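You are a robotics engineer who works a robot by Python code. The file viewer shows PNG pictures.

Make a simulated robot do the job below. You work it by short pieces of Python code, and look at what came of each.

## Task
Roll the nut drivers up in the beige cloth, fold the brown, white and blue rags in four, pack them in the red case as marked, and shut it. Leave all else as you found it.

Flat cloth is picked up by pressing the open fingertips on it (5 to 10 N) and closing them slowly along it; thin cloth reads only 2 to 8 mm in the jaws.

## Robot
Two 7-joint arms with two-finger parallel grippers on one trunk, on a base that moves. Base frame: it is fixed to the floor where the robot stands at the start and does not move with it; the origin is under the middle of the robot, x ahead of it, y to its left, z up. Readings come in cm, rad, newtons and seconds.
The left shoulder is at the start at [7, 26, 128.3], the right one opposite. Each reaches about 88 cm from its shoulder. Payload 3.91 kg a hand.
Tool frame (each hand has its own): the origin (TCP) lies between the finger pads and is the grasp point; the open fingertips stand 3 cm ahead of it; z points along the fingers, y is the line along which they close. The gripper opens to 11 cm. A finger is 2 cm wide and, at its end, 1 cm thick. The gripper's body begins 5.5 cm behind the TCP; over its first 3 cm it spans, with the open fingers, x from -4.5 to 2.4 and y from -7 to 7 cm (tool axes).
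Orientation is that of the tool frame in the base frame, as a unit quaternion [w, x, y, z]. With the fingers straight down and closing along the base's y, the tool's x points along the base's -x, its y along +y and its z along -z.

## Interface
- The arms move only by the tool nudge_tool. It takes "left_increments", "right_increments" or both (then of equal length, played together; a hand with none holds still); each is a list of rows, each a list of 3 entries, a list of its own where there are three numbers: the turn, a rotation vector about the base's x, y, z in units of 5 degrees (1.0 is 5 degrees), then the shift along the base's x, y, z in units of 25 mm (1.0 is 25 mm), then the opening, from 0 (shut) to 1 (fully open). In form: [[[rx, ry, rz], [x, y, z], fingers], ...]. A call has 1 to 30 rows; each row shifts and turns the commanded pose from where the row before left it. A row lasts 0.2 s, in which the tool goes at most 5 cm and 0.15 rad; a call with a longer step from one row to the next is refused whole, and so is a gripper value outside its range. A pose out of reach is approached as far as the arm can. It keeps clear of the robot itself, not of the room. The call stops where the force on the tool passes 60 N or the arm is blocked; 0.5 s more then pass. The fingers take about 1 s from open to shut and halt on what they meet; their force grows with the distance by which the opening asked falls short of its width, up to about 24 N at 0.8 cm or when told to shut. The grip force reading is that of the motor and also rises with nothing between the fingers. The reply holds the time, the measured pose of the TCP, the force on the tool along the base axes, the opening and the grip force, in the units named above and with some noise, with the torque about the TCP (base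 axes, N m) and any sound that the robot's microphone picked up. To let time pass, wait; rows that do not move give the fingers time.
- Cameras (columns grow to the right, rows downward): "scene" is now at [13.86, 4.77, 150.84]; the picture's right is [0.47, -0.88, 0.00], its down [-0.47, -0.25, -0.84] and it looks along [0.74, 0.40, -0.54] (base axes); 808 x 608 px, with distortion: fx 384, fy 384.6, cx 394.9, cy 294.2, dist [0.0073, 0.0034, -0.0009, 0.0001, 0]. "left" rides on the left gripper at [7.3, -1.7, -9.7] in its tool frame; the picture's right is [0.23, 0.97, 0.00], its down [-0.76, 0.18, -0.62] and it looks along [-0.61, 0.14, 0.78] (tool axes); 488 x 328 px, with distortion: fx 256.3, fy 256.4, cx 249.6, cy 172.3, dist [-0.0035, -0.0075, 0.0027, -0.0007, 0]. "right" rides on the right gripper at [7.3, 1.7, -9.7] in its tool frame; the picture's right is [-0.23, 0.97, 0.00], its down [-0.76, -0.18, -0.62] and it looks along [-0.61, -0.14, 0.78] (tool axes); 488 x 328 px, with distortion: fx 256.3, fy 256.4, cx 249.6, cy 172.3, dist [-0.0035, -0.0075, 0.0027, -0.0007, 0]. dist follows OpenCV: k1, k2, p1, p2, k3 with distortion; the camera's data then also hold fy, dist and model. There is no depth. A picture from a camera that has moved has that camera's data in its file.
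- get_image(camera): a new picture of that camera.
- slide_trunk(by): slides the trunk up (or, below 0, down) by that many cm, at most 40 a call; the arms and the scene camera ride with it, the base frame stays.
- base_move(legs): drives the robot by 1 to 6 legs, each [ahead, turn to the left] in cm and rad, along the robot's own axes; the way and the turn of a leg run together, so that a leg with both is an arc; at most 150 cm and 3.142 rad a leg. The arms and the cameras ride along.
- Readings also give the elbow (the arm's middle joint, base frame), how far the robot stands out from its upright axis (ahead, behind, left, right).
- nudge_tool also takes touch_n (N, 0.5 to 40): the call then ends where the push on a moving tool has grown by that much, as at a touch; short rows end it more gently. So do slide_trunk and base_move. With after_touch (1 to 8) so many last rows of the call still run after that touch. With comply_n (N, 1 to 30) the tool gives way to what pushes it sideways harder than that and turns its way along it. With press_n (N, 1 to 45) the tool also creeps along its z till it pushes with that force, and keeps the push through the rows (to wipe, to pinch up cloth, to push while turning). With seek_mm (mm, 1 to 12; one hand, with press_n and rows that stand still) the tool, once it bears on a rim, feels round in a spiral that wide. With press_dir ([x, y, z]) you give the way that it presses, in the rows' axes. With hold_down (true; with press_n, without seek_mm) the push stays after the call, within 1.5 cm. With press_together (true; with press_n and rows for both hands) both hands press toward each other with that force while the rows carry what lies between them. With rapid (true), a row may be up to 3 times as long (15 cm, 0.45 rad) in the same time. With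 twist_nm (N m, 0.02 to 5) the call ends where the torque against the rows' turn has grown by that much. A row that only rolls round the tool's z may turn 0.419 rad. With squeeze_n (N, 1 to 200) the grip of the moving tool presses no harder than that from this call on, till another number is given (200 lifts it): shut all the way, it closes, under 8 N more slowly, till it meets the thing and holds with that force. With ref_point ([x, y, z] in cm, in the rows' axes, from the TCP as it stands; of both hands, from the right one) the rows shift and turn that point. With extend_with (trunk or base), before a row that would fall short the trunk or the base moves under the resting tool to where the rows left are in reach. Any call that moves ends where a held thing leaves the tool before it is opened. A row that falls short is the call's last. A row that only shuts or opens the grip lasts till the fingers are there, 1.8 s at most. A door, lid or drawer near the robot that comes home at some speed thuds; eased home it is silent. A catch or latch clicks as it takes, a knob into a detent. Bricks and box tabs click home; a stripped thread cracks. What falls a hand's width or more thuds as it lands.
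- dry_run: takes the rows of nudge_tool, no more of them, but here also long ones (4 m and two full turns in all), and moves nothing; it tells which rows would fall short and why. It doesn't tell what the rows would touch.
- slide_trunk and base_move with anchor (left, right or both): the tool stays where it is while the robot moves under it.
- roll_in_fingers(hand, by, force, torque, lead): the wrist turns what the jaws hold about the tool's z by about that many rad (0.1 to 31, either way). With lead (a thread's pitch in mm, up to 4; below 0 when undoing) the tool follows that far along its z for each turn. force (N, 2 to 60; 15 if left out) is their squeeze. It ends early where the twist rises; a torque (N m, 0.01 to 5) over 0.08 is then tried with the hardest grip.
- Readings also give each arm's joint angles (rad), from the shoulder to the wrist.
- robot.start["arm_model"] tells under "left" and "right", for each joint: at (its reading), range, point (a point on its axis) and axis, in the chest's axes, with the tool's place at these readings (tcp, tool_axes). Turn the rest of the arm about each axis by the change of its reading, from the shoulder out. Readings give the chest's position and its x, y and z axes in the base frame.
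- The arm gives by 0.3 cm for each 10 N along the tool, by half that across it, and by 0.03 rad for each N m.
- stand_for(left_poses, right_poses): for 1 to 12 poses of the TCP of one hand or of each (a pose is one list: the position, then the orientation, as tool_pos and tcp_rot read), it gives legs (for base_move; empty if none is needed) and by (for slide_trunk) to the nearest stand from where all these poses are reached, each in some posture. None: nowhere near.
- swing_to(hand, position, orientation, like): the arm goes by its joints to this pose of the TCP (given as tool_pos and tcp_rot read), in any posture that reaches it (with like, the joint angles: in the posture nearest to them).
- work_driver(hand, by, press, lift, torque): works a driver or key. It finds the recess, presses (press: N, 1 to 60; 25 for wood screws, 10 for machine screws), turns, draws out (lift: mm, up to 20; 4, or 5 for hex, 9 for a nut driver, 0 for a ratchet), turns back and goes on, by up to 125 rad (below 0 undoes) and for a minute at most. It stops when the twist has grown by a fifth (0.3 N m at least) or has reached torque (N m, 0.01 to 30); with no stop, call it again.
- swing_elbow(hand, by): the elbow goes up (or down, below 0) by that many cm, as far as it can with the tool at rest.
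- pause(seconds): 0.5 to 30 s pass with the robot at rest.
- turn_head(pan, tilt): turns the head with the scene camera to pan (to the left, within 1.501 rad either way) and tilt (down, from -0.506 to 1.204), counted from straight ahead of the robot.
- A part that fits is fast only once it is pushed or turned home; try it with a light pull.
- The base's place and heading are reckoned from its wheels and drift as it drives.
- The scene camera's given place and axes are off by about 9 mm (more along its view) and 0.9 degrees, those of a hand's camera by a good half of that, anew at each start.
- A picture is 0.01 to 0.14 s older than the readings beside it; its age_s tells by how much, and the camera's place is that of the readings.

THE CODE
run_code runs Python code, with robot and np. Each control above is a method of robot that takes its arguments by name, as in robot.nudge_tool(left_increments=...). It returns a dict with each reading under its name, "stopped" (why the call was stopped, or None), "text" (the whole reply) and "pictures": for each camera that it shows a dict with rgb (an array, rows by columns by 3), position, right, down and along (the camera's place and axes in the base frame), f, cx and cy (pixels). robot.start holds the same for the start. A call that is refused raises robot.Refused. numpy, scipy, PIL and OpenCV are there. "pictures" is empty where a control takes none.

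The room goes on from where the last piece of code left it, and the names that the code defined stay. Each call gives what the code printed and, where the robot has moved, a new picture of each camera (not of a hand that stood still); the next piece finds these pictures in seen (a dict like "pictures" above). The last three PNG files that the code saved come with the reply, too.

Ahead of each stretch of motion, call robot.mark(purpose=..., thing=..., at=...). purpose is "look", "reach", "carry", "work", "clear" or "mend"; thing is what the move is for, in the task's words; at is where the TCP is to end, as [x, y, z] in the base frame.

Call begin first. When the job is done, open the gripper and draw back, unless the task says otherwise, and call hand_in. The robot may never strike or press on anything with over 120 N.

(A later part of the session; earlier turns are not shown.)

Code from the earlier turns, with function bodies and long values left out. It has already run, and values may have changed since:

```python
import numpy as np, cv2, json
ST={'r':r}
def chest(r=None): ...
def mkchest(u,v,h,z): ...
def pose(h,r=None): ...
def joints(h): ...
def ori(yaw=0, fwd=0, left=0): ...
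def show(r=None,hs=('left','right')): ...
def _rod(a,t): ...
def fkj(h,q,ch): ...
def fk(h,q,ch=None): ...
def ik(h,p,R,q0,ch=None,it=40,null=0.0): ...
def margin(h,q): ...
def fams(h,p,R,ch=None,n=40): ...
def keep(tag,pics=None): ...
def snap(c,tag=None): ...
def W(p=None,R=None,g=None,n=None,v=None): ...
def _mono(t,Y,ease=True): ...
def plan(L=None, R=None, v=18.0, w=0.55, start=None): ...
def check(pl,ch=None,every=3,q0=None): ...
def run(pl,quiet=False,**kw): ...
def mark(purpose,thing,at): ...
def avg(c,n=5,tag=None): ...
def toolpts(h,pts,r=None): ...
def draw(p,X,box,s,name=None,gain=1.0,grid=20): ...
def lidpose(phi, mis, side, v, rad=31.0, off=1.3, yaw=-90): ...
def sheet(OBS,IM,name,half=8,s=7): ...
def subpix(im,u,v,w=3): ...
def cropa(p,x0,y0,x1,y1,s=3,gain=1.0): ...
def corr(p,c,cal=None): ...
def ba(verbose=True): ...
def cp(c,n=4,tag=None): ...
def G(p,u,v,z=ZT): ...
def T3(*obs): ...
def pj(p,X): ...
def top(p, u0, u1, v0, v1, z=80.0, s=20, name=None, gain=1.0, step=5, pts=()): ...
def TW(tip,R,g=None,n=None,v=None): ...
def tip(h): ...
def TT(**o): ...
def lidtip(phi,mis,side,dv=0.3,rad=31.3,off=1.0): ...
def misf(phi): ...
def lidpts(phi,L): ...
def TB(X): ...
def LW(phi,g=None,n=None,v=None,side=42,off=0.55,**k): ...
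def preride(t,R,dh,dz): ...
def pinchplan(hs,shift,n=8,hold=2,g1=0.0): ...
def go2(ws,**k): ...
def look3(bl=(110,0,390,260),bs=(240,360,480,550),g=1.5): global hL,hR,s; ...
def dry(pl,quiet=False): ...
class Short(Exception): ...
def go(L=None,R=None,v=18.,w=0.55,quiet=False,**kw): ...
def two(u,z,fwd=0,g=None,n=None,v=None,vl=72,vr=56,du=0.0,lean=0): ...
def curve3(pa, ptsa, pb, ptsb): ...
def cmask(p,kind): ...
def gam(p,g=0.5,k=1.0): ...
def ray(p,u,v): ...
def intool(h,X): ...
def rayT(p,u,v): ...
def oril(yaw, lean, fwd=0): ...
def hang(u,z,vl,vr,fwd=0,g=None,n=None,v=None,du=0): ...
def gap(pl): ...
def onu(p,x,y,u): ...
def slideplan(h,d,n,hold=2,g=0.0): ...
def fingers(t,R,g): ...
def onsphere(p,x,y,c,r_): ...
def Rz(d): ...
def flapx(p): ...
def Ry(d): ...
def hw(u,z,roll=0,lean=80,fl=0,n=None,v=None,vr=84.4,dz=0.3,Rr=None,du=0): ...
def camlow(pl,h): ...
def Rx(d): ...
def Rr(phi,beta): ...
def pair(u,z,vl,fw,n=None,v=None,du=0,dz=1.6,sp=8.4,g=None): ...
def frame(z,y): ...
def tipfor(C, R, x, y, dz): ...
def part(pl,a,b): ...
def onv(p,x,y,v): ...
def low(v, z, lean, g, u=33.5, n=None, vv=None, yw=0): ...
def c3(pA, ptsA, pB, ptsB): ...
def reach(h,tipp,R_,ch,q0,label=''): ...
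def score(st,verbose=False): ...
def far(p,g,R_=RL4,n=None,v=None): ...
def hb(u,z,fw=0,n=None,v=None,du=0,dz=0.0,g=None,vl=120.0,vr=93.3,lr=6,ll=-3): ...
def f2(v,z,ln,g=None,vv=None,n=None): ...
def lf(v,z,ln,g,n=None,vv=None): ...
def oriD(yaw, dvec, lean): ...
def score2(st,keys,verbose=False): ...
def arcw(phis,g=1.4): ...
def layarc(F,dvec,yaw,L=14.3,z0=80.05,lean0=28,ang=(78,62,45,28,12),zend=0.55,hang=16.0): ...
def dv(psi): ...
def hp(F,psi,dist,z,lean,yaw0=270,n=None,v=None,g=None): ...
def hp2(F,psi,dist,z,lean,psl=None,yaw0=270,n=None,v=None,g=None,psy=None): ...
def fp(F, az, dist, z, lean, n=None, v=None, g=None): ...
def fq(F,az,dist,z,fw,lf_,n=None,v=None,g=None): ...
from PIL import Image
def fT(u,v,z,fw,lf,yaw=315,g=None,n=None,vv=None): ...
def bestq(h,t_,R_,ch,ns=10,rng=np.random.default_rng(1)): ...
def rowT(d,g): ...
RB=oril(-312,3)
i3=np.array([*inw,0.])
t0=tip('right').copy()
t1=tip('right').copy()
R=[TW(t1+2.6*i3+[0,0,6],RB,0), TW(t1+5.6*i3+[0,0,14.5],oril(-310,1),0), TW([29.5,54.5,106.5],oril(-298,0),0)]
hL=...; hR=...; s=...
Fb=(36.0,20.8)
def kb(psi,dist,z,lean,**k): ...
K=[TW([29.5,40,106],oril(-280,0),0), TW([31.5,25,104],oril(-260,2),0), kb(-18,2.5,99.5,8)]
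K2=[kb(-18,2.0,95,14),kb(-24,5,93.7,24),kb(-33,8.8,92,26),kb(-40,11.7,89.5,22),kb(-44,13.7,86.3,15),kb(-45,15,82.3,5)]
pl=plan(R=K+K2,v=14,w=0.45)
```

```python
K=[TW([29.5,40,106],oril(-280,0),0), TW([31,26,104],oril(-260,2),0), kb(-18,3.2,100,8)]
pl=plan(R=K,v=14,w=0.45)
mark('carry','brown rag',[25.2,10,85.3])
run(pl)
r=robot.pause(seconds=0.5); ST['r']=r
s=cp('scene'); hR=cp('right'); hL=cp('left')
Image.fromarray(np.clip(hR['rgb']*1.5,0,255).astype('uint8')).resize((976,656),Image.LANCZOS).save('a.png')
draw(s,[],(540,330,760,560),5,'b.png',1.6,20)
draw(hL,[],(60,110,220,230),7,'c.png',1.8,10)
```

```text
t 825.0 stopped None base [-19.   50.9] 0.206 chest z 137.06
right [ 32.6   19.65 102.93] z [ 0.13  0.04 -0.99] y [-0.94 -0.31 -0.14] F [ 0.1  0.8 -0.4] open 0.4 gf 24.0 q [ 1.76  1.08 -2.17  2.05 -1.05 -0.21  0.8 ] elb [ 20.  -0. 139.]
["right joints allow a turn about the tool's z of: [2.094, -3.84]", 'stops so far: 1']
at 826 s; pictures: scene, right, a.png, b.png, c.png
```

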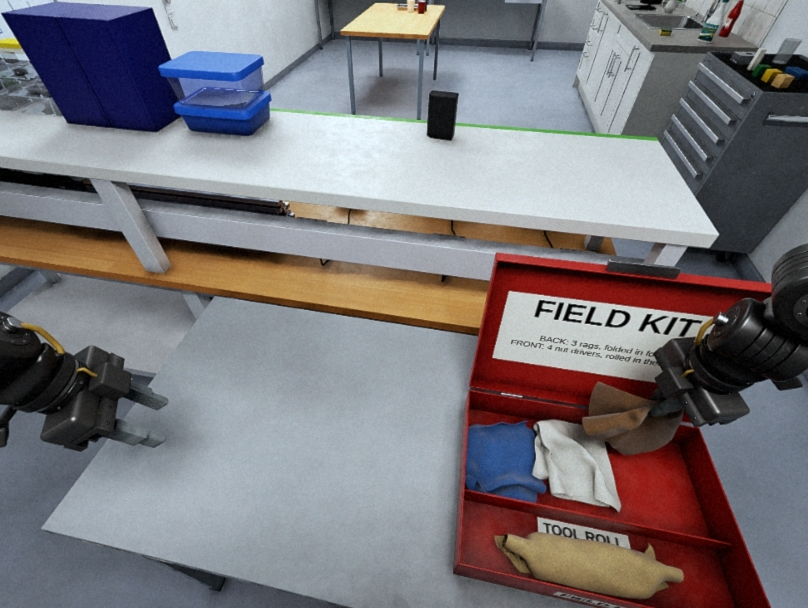

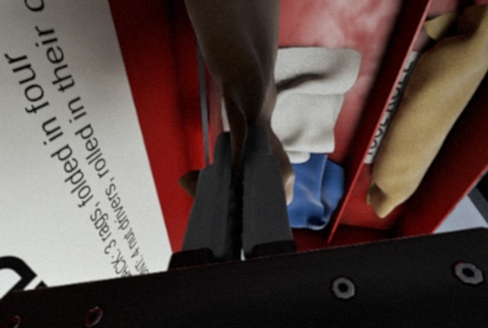

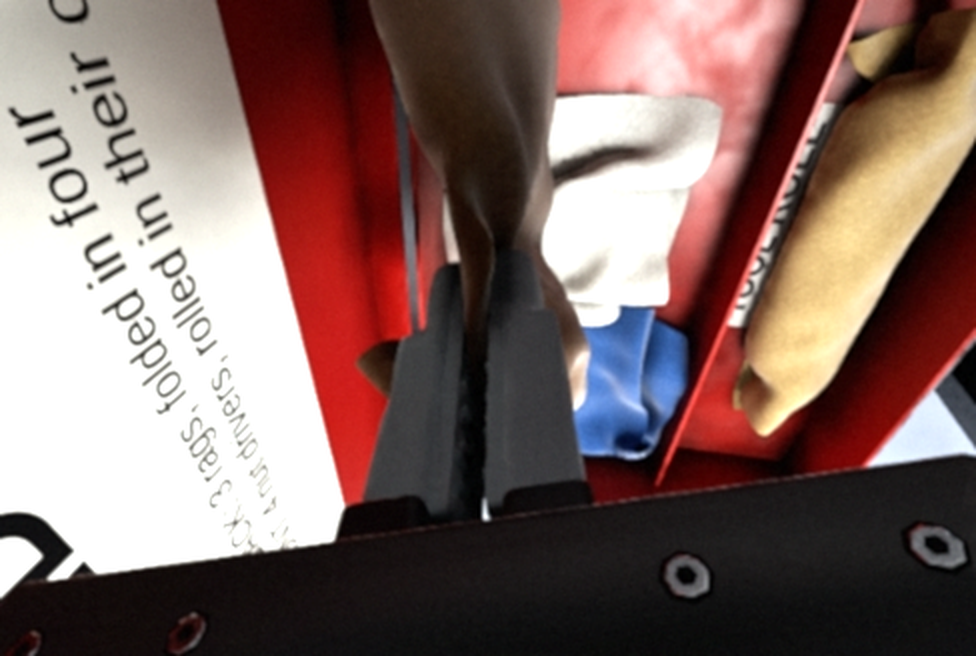

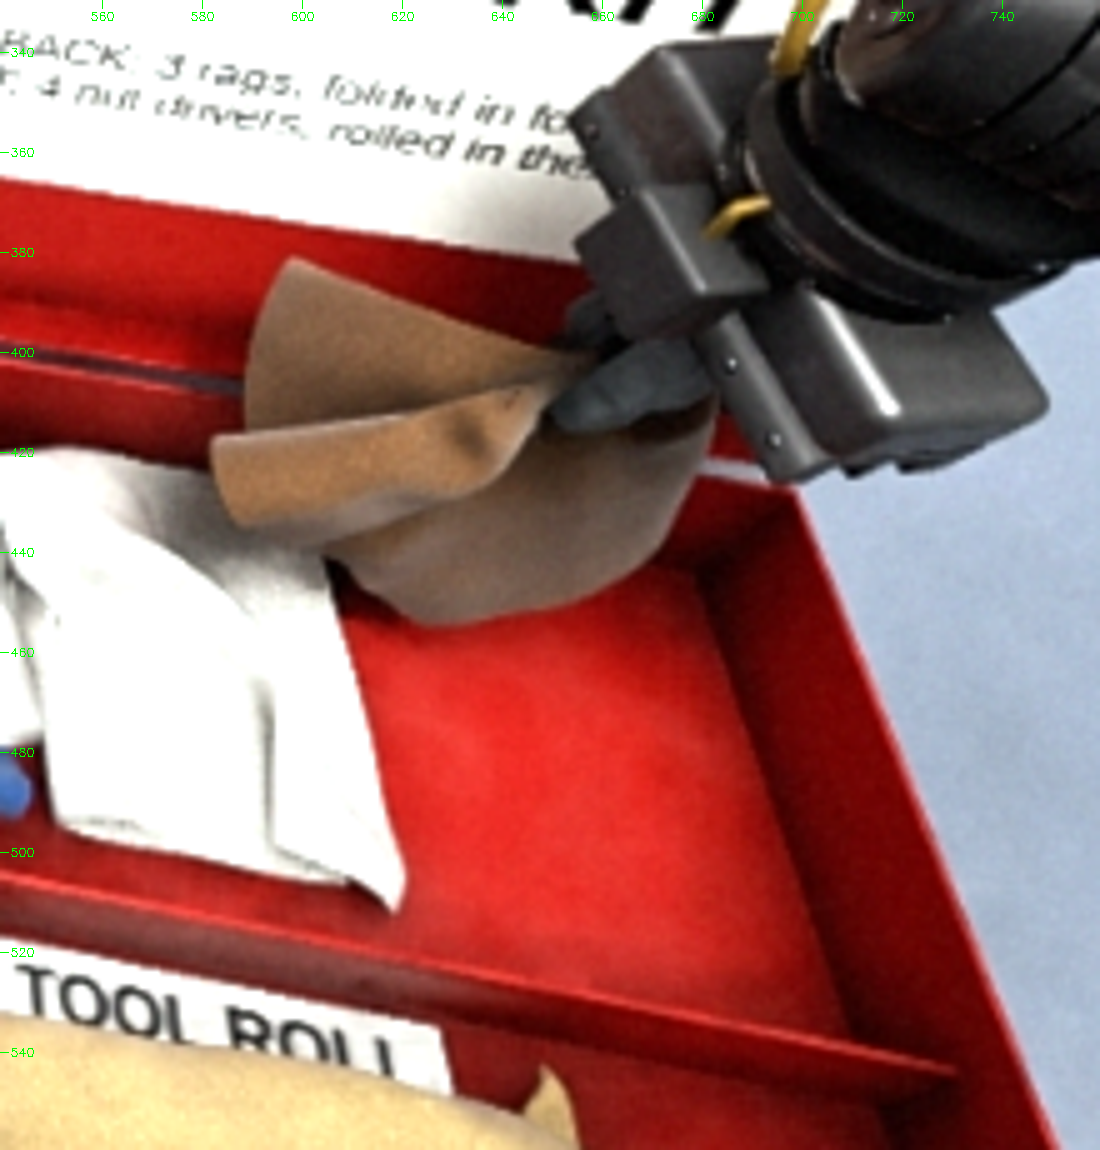

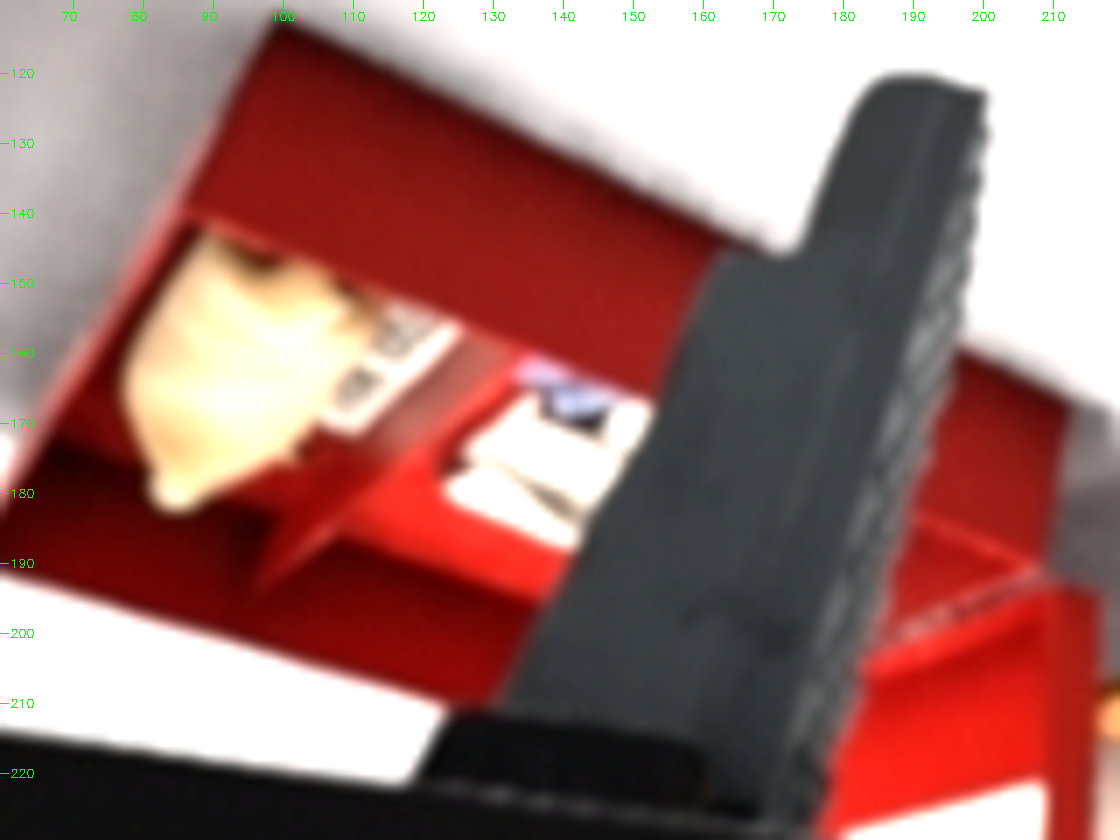

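```python
tp=tip('right'); print(tp)
print('top wing',T3((s,598,381.5),(hR,179,181)))
print('low wing',T3((s,582.5,421),(hR,291,200)))
for nm,px in [('lowest',(628,455)),('left low',(604,441)),('mid',(652,451)),('rt',(672,438))]:
    print(nm,[onu(s,*px,u).round(1).tolist() for u in (31,33,35)])
draw(s,[tp+[0,0,-d] for d in (0,5,10,15)],(570,370,700,470),9,'a.png',1.7,10)
```

```text
[32.95910621 19.80551305 99.97886453]
top wing (array([38.27, 26.39, 97.04]), [0.08, 0.08])
low wing (array([29.82, 28.99, 95.44]), [1.08, 1.08])
lowest [[31.0, 18.7, 86.8], [33.0, 16.8, 82.9], [35.0, 14.8, 79.1]]
left low [[31.0, 24.0, 90.0], [33.0, 22.3, 86.4], [35.0, 20.7, 82.7]]
mid [[31.0, 16.1, 89.9], [33.0, 14.0, 86.2], [35.0, 11.9, 82.6]]
rt [[31.0, 15.5, 95.4], [33.0, 13.4, 92.0], [35.0, 11.3, 88.6]]
at 826 s; pictures: a.png
```

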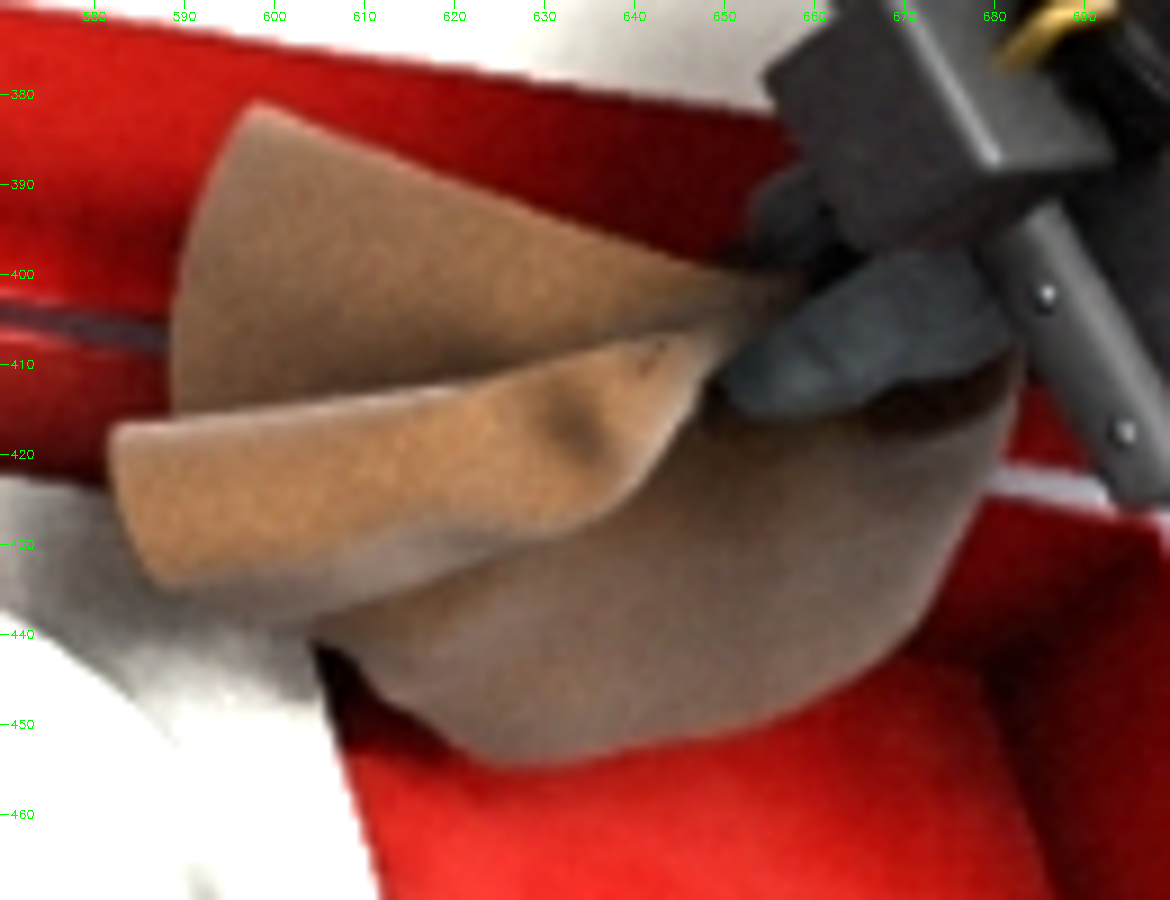

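```python
def kt(u,v,z,psi,lean,psl=None,**k): return TW([u,v,z],oriD(-270-psi,dv(psi if psl is None else psl),lean),k.get('g'),k.get('n'),k.get('v_'))
K=[kt(35.2,22.4,98.3,-16,18), kt(34.7,22.2,95.9,-17,23), kt(31.8,20.2,94.3,-24,27), kt(29.6,17.7,92.8,-30,27)]
for k in K: print((k['p']+3*k['R'][:,2]).round(1),k['R'][:,2].round(2),k['R'][:,1].round(2))
pl=plan(R=K,v=8,w=0.4); check(pl)
if dry(pl):
    run(pl)
    s=cp('scene'); hR=cp('right')
    Image.fromarray(np.clip(hR['rgb']*1.5,0,255).astype('uint8')).resize((976,656),Image.LANCZOS).save('a.png')
    draw(s,[],(560,390,730,550),7,'b.png',1.6,20)
```

```text
[35.2 22.4 98.3] [ 0.3   0.09 -0.95] [-0.91 -0.26 -0.31]
[34.7 22.2 95.9] [ 0.37  0.11 -0.92] [-0.88 -0.27 -0.39]
[31.8 20.2 94.3] [ 0.41  0.18 -0.89] [-0.81 -0.36 -0.45]
[29.6 17.7 92.8] [ 0.39  0.23 -0.89] [-0.77 -0.45 -0.45]
right rows 11 worst (np.float64(0.0), 11) min margin 0.37 q end [ 0.93  1.4  -1.63  2.11 -0.48 -0.5   0.04] elbow [  8.  -8. 131.] [ 19.  -1. 138.]
DRY(x1): ['every row is in reach']
t 828.2 stopped None base [-19.   50.9] 0.206 chest z 137.06
right [28.41 17.05 95.53] z [ 0.39  0.23 -0.89] y [-0.77 -0.45 -0.45] F [1. 1. 1.] open 0.4 gf 24.5 q [ 1.39  1.37 -2.18  2.11 -0.37 -0.49  0.06] elb [ 10.  -7. 134.]
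["right joints allow a turn about the tool's z of: [2.967, -2.967]", 'stops so far: 1']
at 829 s; pictures: scene, right, a.png, b.png
```

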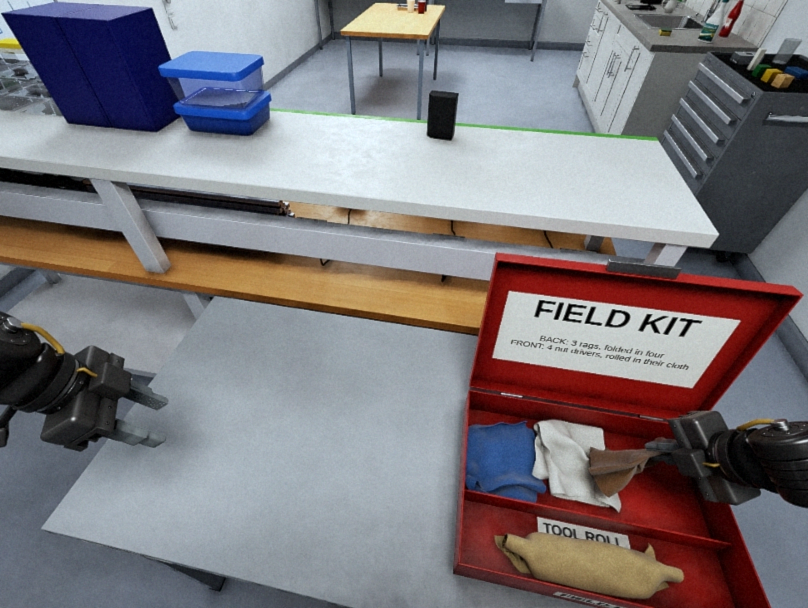

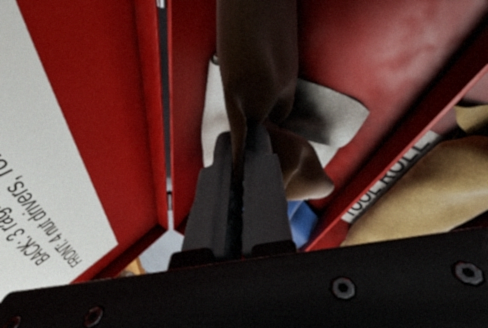

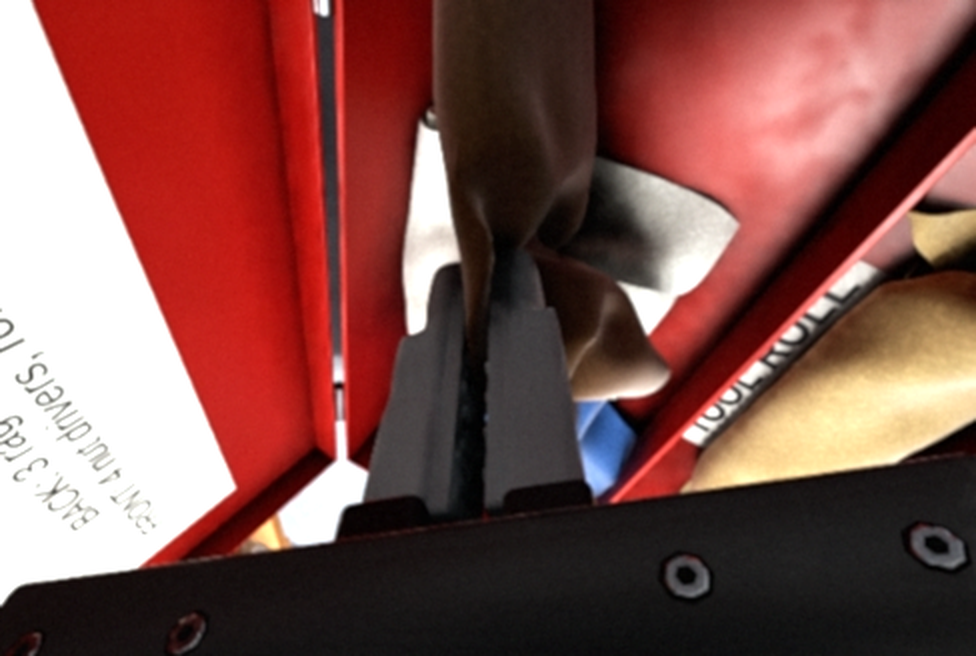

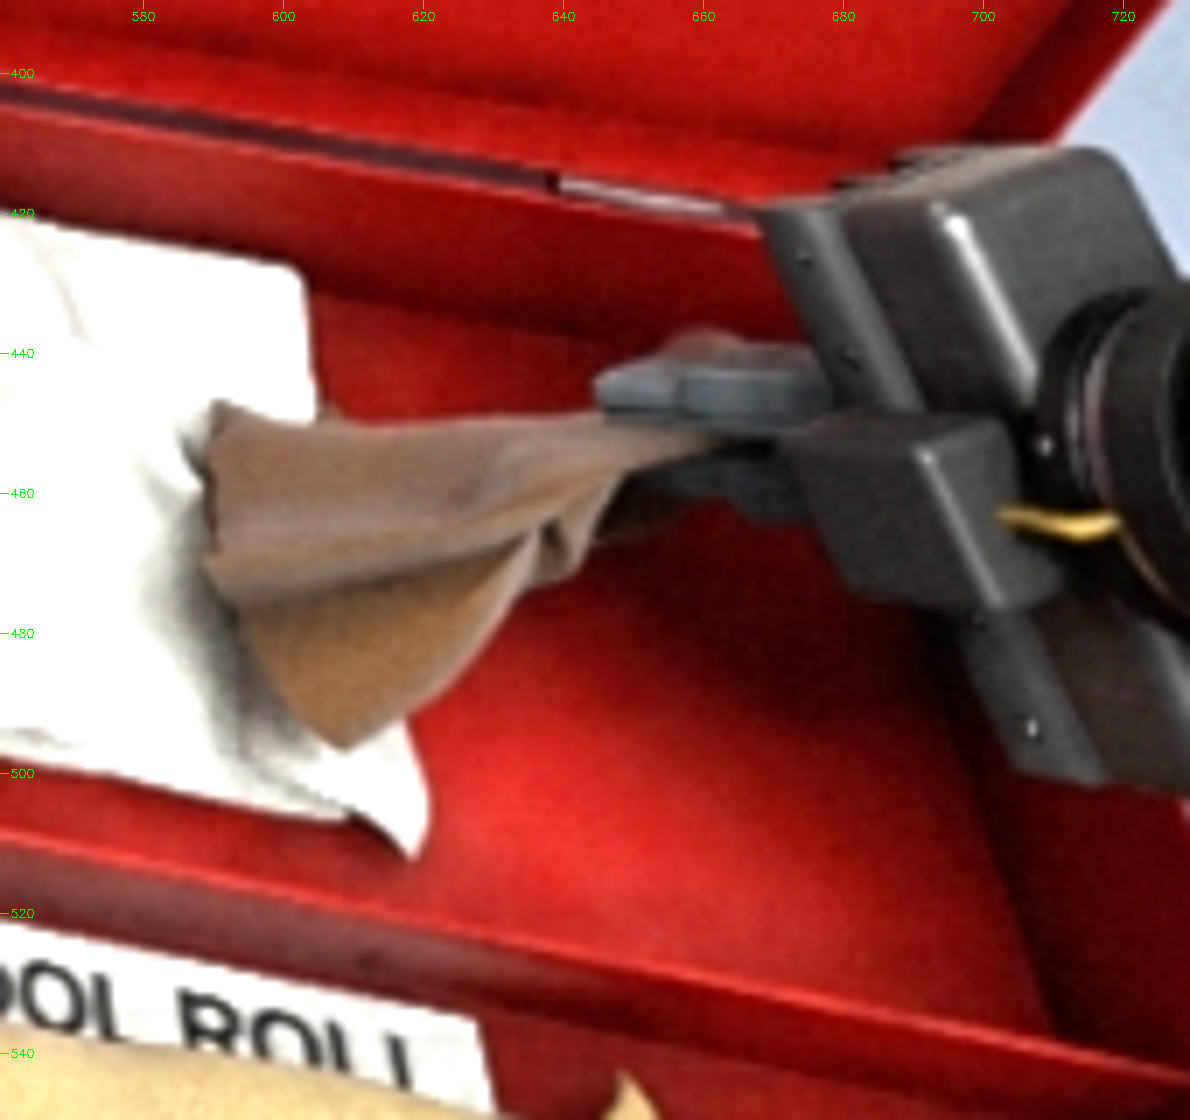

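```python
tp=tip('right'); print(tp)
for nm,px in [('c1',(591,447)),('c2',(606,448)),('w1',(589,470)),('w2',(608,496.5))]:
    print(nm,[G(s,*px,z).round(1).tolist() for z in (80.5,82,85,88)], onsphere(s,*px,tp,15))
print('low wing',T3((s,608,496.5),(hR,335,189)))
draw(s,[],(575,425,675,515),12,'a.png',1.7,10)
draw(hR,[],(180,0,380,220),5,'b.png',2.2,20)
```

```text
[29.58645809 17.73691435 92.85530497]
c1 [[34.4, 22.4, 80.5], [33.6, 23.0, 82.0], [32.0, 24.3, 85.0], [30.5, 25.5, 88.0]] [array([34.9, 22. , 79.5]), array([24.5, 30.2, 99.4])]
c2 [[34.8, 19.6, 80.5], [34.0, 20.2, 82.0], [32.4, 21.6, 85.0], [30.8, 22.9, 88.0]] [array([35.5, 18.9, 79.1]), array([ 23.9,  28.9, 101.2])]
w1 [[29.6, 23.4, 80.5], [28.9, 24.0, 82.0], [27.6, 25.2, 85.0], [26.2, 26.4, 88.0]] [array([30.4, 22.7, 78.7]), array([22., 30., 97.])]
w2 [[25.4, 20.7, 80.5], [24.8, 21.4, 82.0], [23.6, 22.7, 85.0], [22.4, 24.0, 88.0]] [array([26.3, 19.8, 78.4]), array([19. , 27.7, 96.5])]
low wing (array([22.77, 23.44, 86.87]), [0.1, 0.1])
at 829 s; pictures: a.png, b.png
```

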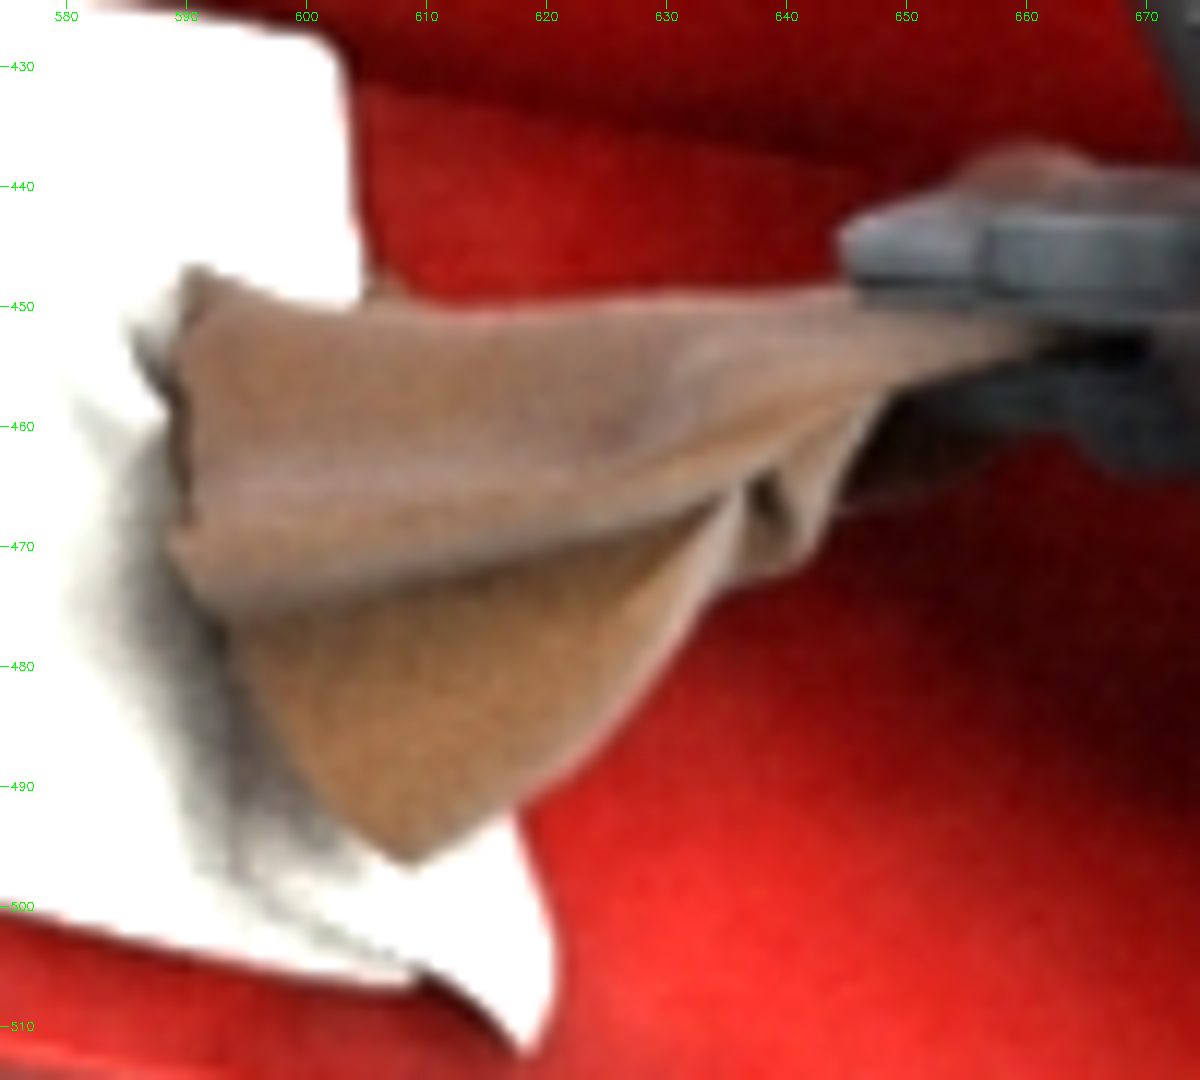

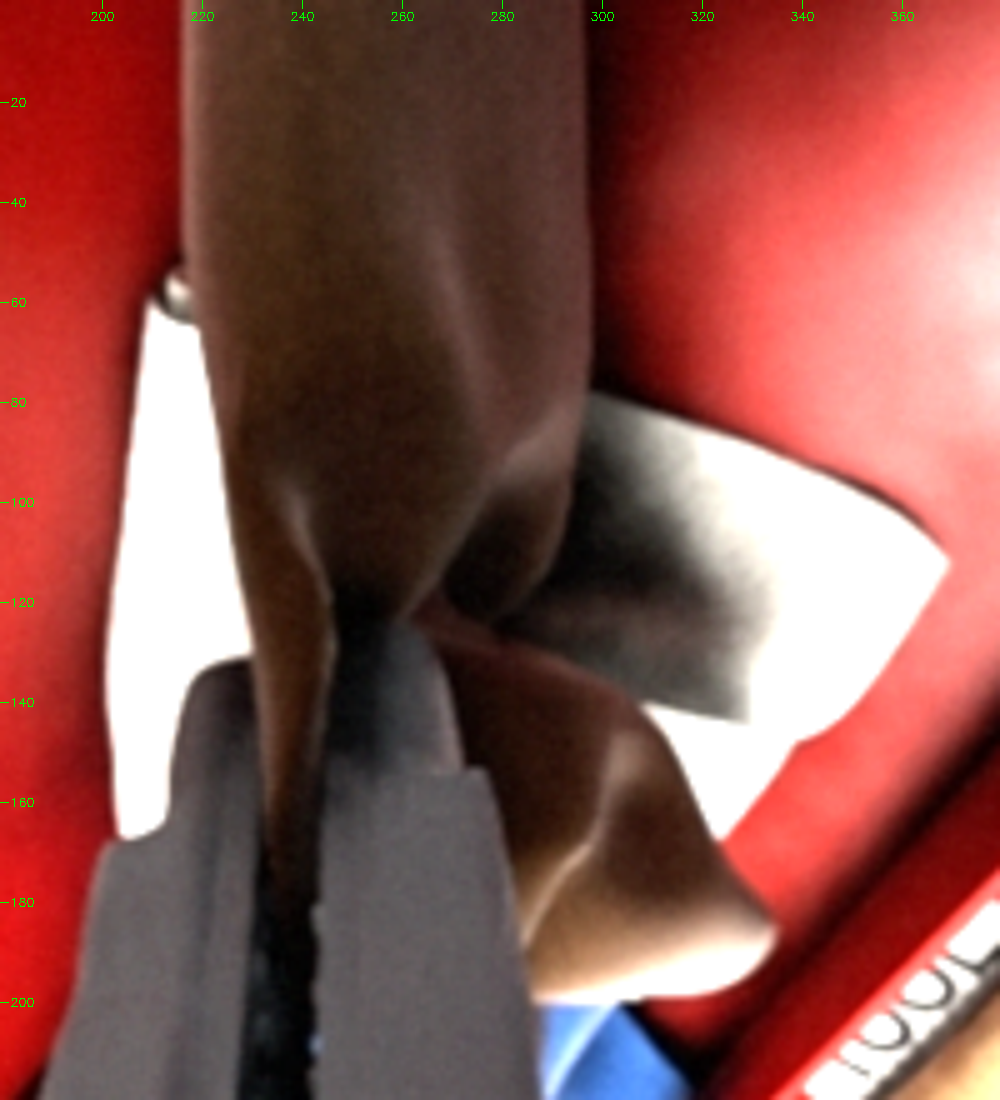

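```python
K=[kt(33.5,20.2,96.3,-22,26), kt(36.6,21.7,97.6,-18,26), kt(37.0,21.8,95.6,-18,27,v_=6), kt(34.2,19.9,94.0,-25,29), kt(31.6,17.2,92.3,-32,28)]
for k in K:
    Rm=k['R'];print((k['p']+3*Rm[:,2]).round(1),Rm[:,2].round(2),'far body corner',(k['p']+Rm@[-4.5,-7,-8.5]).round(1),(k['p']+Rm@[2.4,-7,-5.5]).round(1))
pl=plan(R=K,v=8,w=0.4); check(pl)
if dry(pl):
    run(pl)
    s=cp('scene'); hR=cp('right')
    draw(hR,[],(140,0,400,240),4,'a.png',2.0,20)
    draw(s,[],(560,390,730,550),7,'b.png',1.6,20)
```

```text
[33.5 20.2 96.3] [ 0.41  0.16 -0.9 ] far body corner [ 33.   24.8 109.7] [ 36.8  18.9 107. ]
[36.6 21.7 97.6] [ 0.42  0.14 -0.9 ] far body corner [ 36.4  26.4 111. ] [ 39.8  20.2 108.3]
[37.  21.8 95.6] [ 0.43  0.14 -0.89] far body corner [ 36.6  26.4 109. ] [ 40.   20.3 106.4]
[34.2 19.9 94. ] [ 0.44  0.2  -0.87] far body corner [ 32.8  24.2 107.5] [ 37.   18.6 104.8]
[31.6 17.2 92.3] [ 0.4   0.25 -0.88] far body corner [ 29.9  21.4 105.7] [ 34.7  16.3 103.1]
right rows 15 worst (np.float64(0.0), 15) min margin 0.38 q end [ 0.84  1.38 -1.5   2.03 -0.48 -0.43 -0.04] elbow [  8.  -7. 129.] [ 15.  -3. 133.]
DRY(x1): ['every row is in reach']
t 832.2 stopped None base [-19.   50.9] 0.206 chest z 137.06
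right [30.4  16.47 94.96] z [ 0.4   0.25 -0.88] y [-0.75 -0.47 -0.47] F [1.  0.8 1.3] open 0.4 gf 24.0 q [ 1.33  1.36 -2.11  2.03 -0.34 -0.41  0.  ] elb [ 10.  -7. 133.]
["right joints allow a turn about the tool's z of: [2.967, -2.967]", 'stops so far: 1']
at 833 s; pictures: scene, right, a.png, b.png
```

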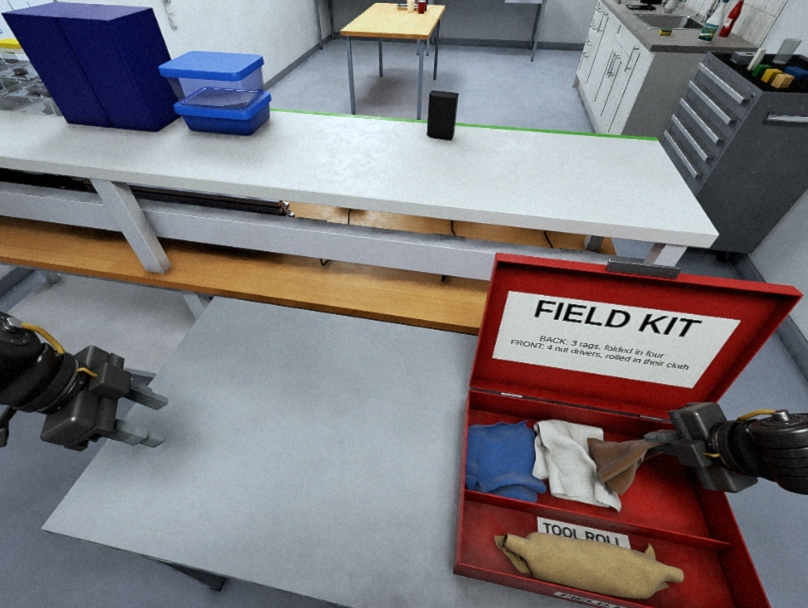

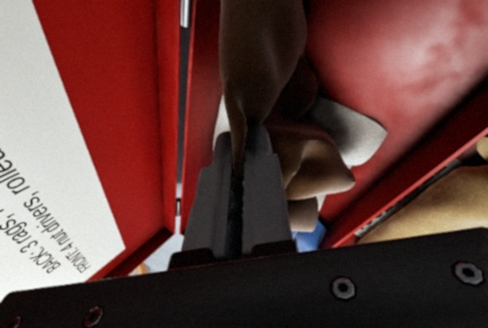

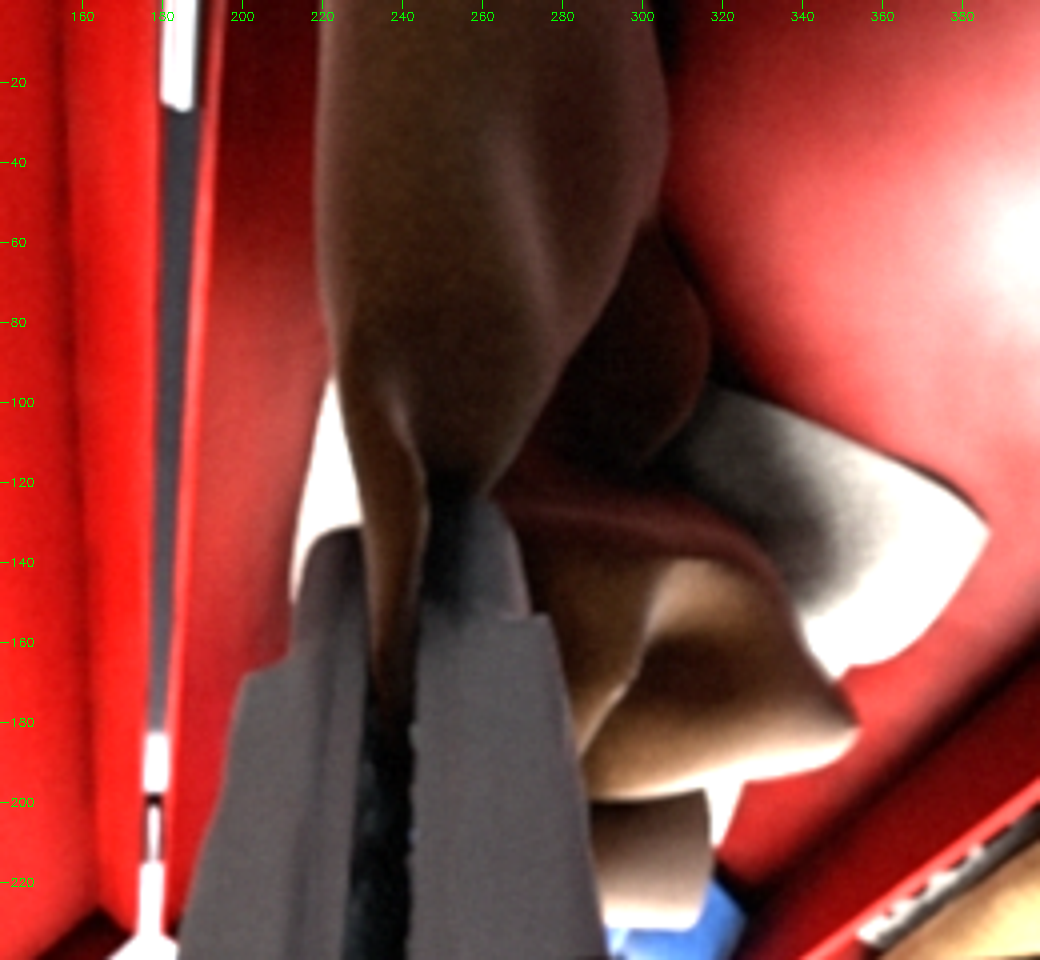

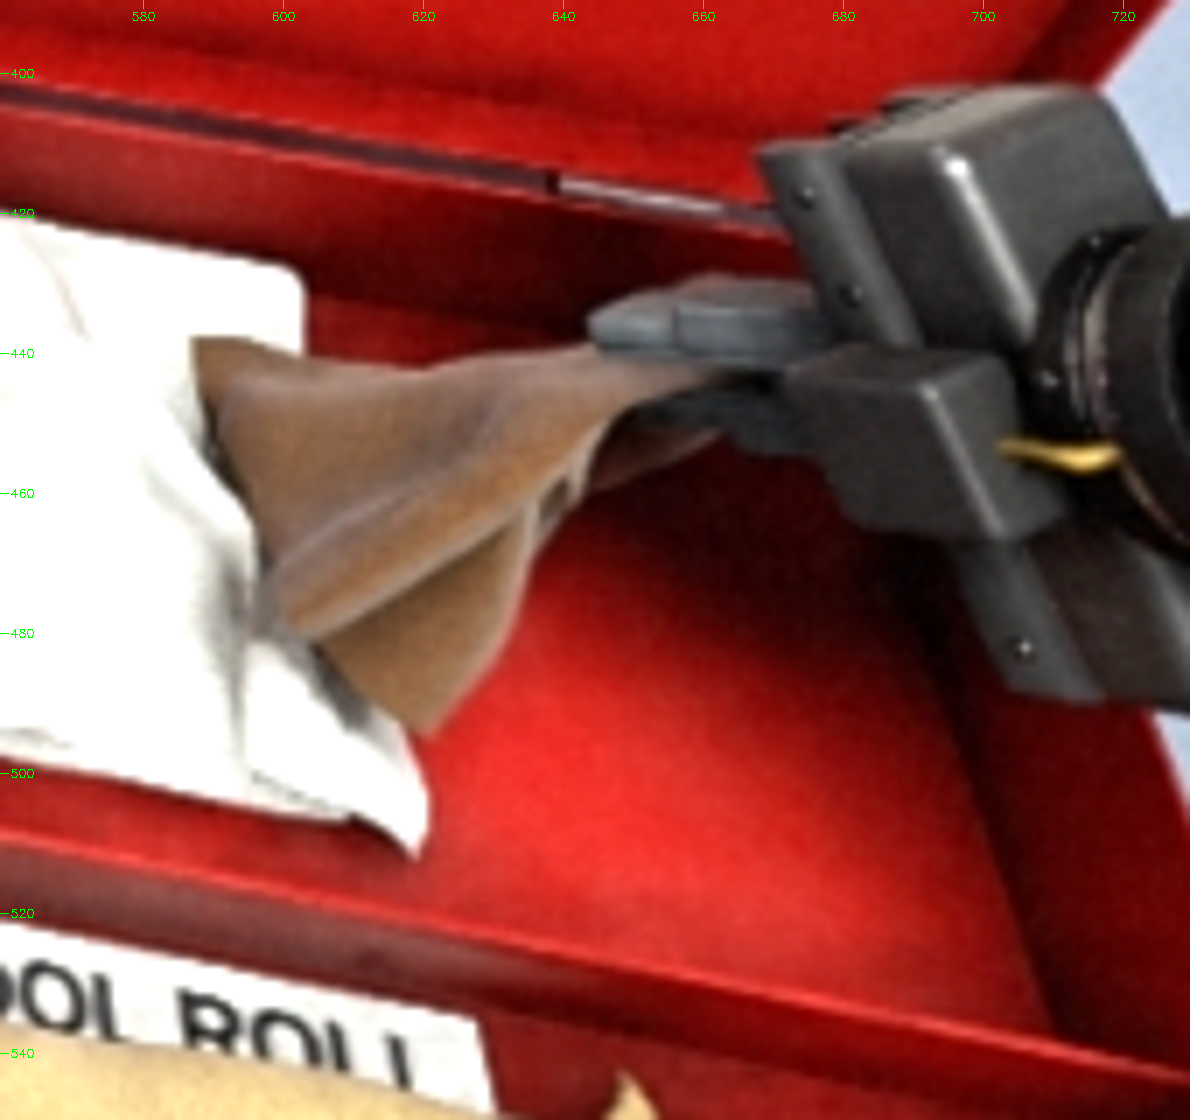

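```python
print(G(s,587,438,82))
K=[kt(29.2,14.7,90.5,-39,26), kt(27.5,12.6,87.6,-44,20)]
pl=plan(R=K,v=8,w=0.4); check(pl)
run(pl)
s=cp('scene'); hR=cp('right')
draw(hR,[],(100,0,440,260),3,'a.png',2.0,20)
draw(s,[],(560,410,750,570),6,'b.png',1.6,20)
```

```text
[35.33 23.56 82.  ]
right rows 6 worst (np.float64(0.0), 6) min margin 0.48 q end [ 0.91  1.39 -1.7   1.9  -0.48 -0.25 -0.28] elbow [  8.  -8. 131.] [ 10.  -7. 133.]
t 834.3 stopped None base [-19.   50.9] 0.206 chest z 137.06
right [26.74 11.93 90.37] z [ 0.25  0.23 -0.94] y [-0.68 -0.66 -0.34] F [0.9 0.9 0.9] open 0.4 gf 24.8 q [ 1.27  1.36 -2.14  1.91 -0.39 -0.26 -0.24] elb [ 10.  -7. 132.]
["right joints allow a turn about the tool's z of: [3.142, -2.793]", 'stops so far: 1']
at 834 s; pictures: scene, right, a.png, b.png
```

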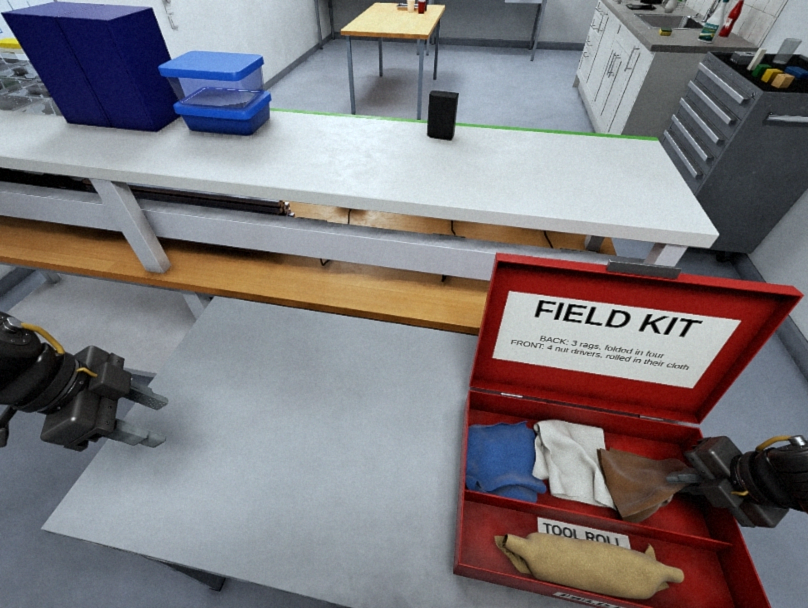

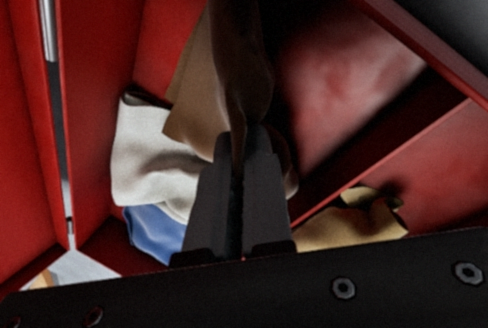

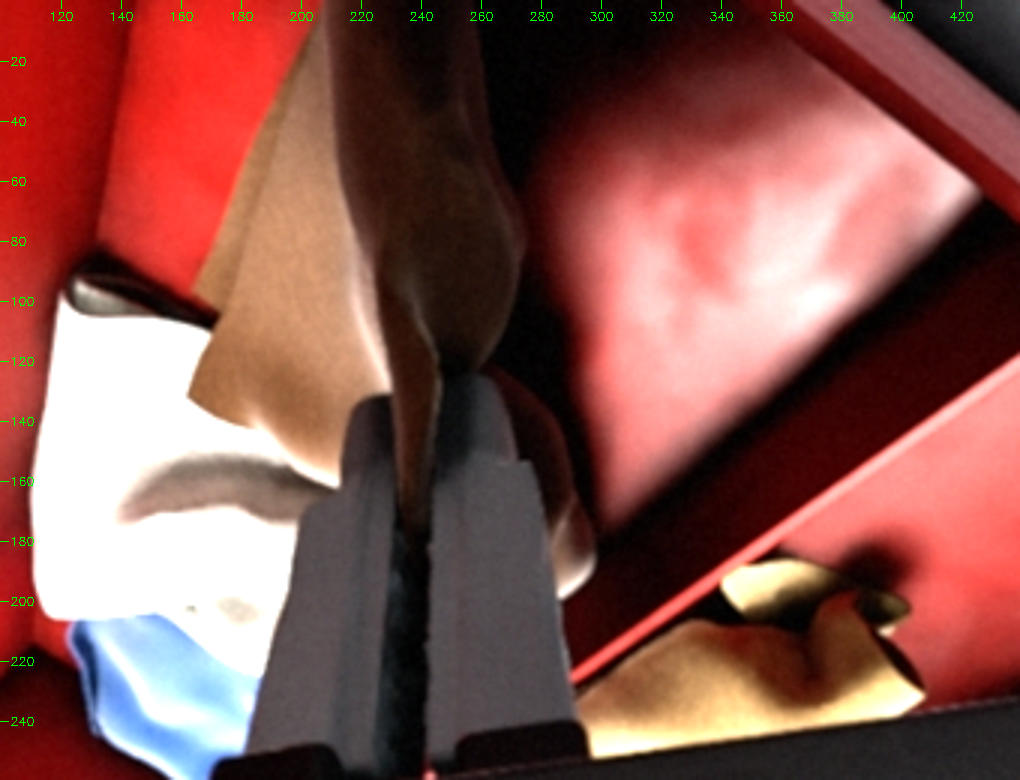

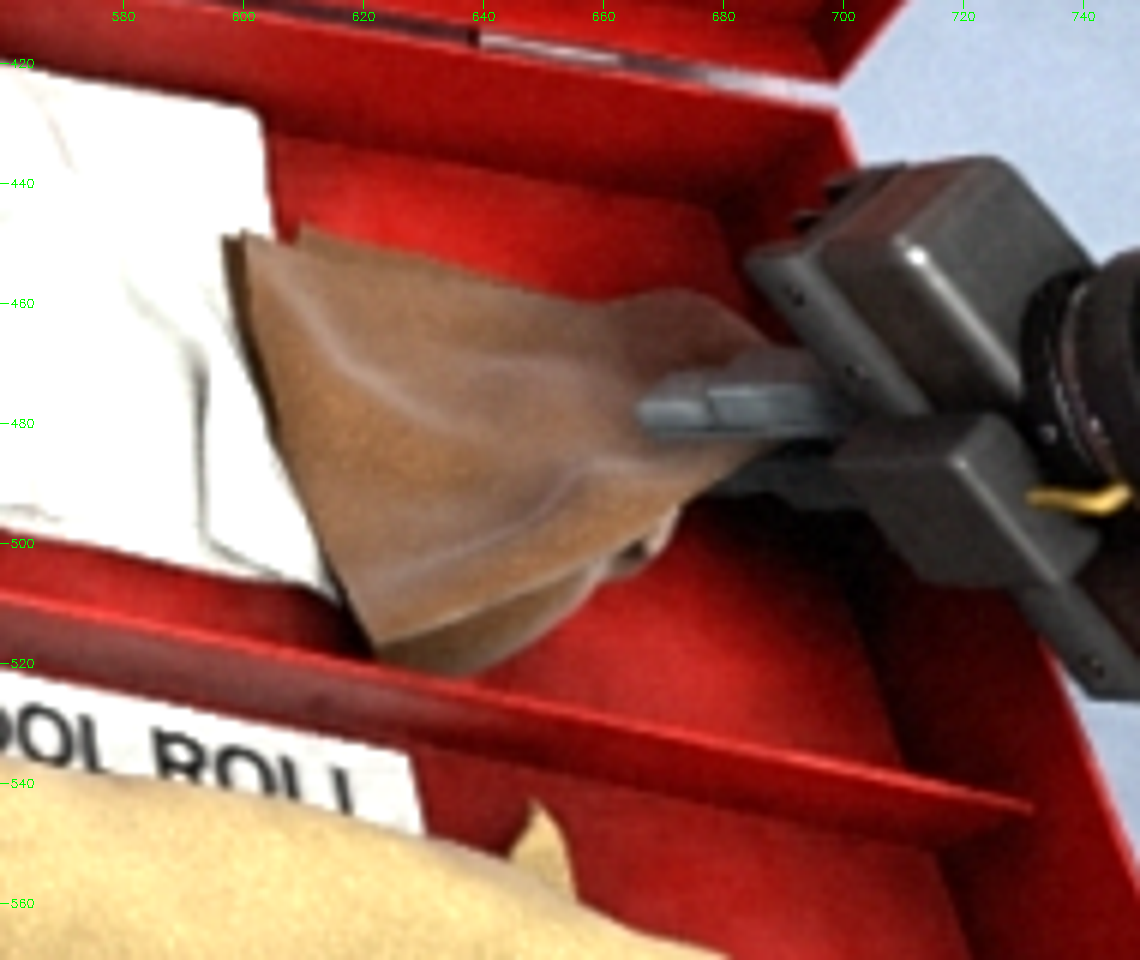

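```python
print(G(s,597,449,81.7),G(s,610,447,80.5),G(s,623,517,82.5))
K=[kt(26.7,11.5,84.8,-46,12), kt(26.2,10.9,82.2,-47,4)]
for k in K:
    Rm=k['R'];print('lead body corners',(k['p']+Rm@[-4.5,7,-5.5]).round(1),(k['p']+Rm@[2.4,7,-5.5]).round(1))
pl=plan(R=K,v=8,w=0.4); check(pl)
run(pl)
s=cp('scene'); hR=cp('right')
draw(hR,[],(40,0,440,260),3,'a.png',2.0,20)
draw(s,[],(560,410,750,570),6,'b.png',1.6,20)
```

```text
[33.59 21.82 81.7 ] [35.19 18.72 80.5 ] [21.75 19.61 82.5 ]
lead body corners [17.5  8.4 91.7] [22.4  3.6 91.7]
lead body corners [17.7  8.4 90.2] [22.8  3.7 90.2]
right rows 4 worst (np.float64(0.0), 4) min margin 0.54 q end [ 0.98  1.2  -1.78  1.72 -0.76 -0.29 -0.21] elbow [  9.  -7. 127.] [ 13.  -4. 132.]
t 835.7 stopped None base [-19.   50.9] 0.206 chest z 137.06
right [26.07 10.73 85.23] z [ 0.05  0.05 -1.  ] y [-0.68 -0.73 -0.07] F [0.5 1.1 1.2] open 0.4 gf 24.2 q [ 1.24  1.16 -2.16  1.74 -0.62 -0.25 -0.14] elb [ 16.  -3. 130.]
["right joints allow a turn about the tool's z of: [3.142, -2.967]", 'stops so far: 1']
at 836 s; pictures: scene, right, a.png, b.png
```

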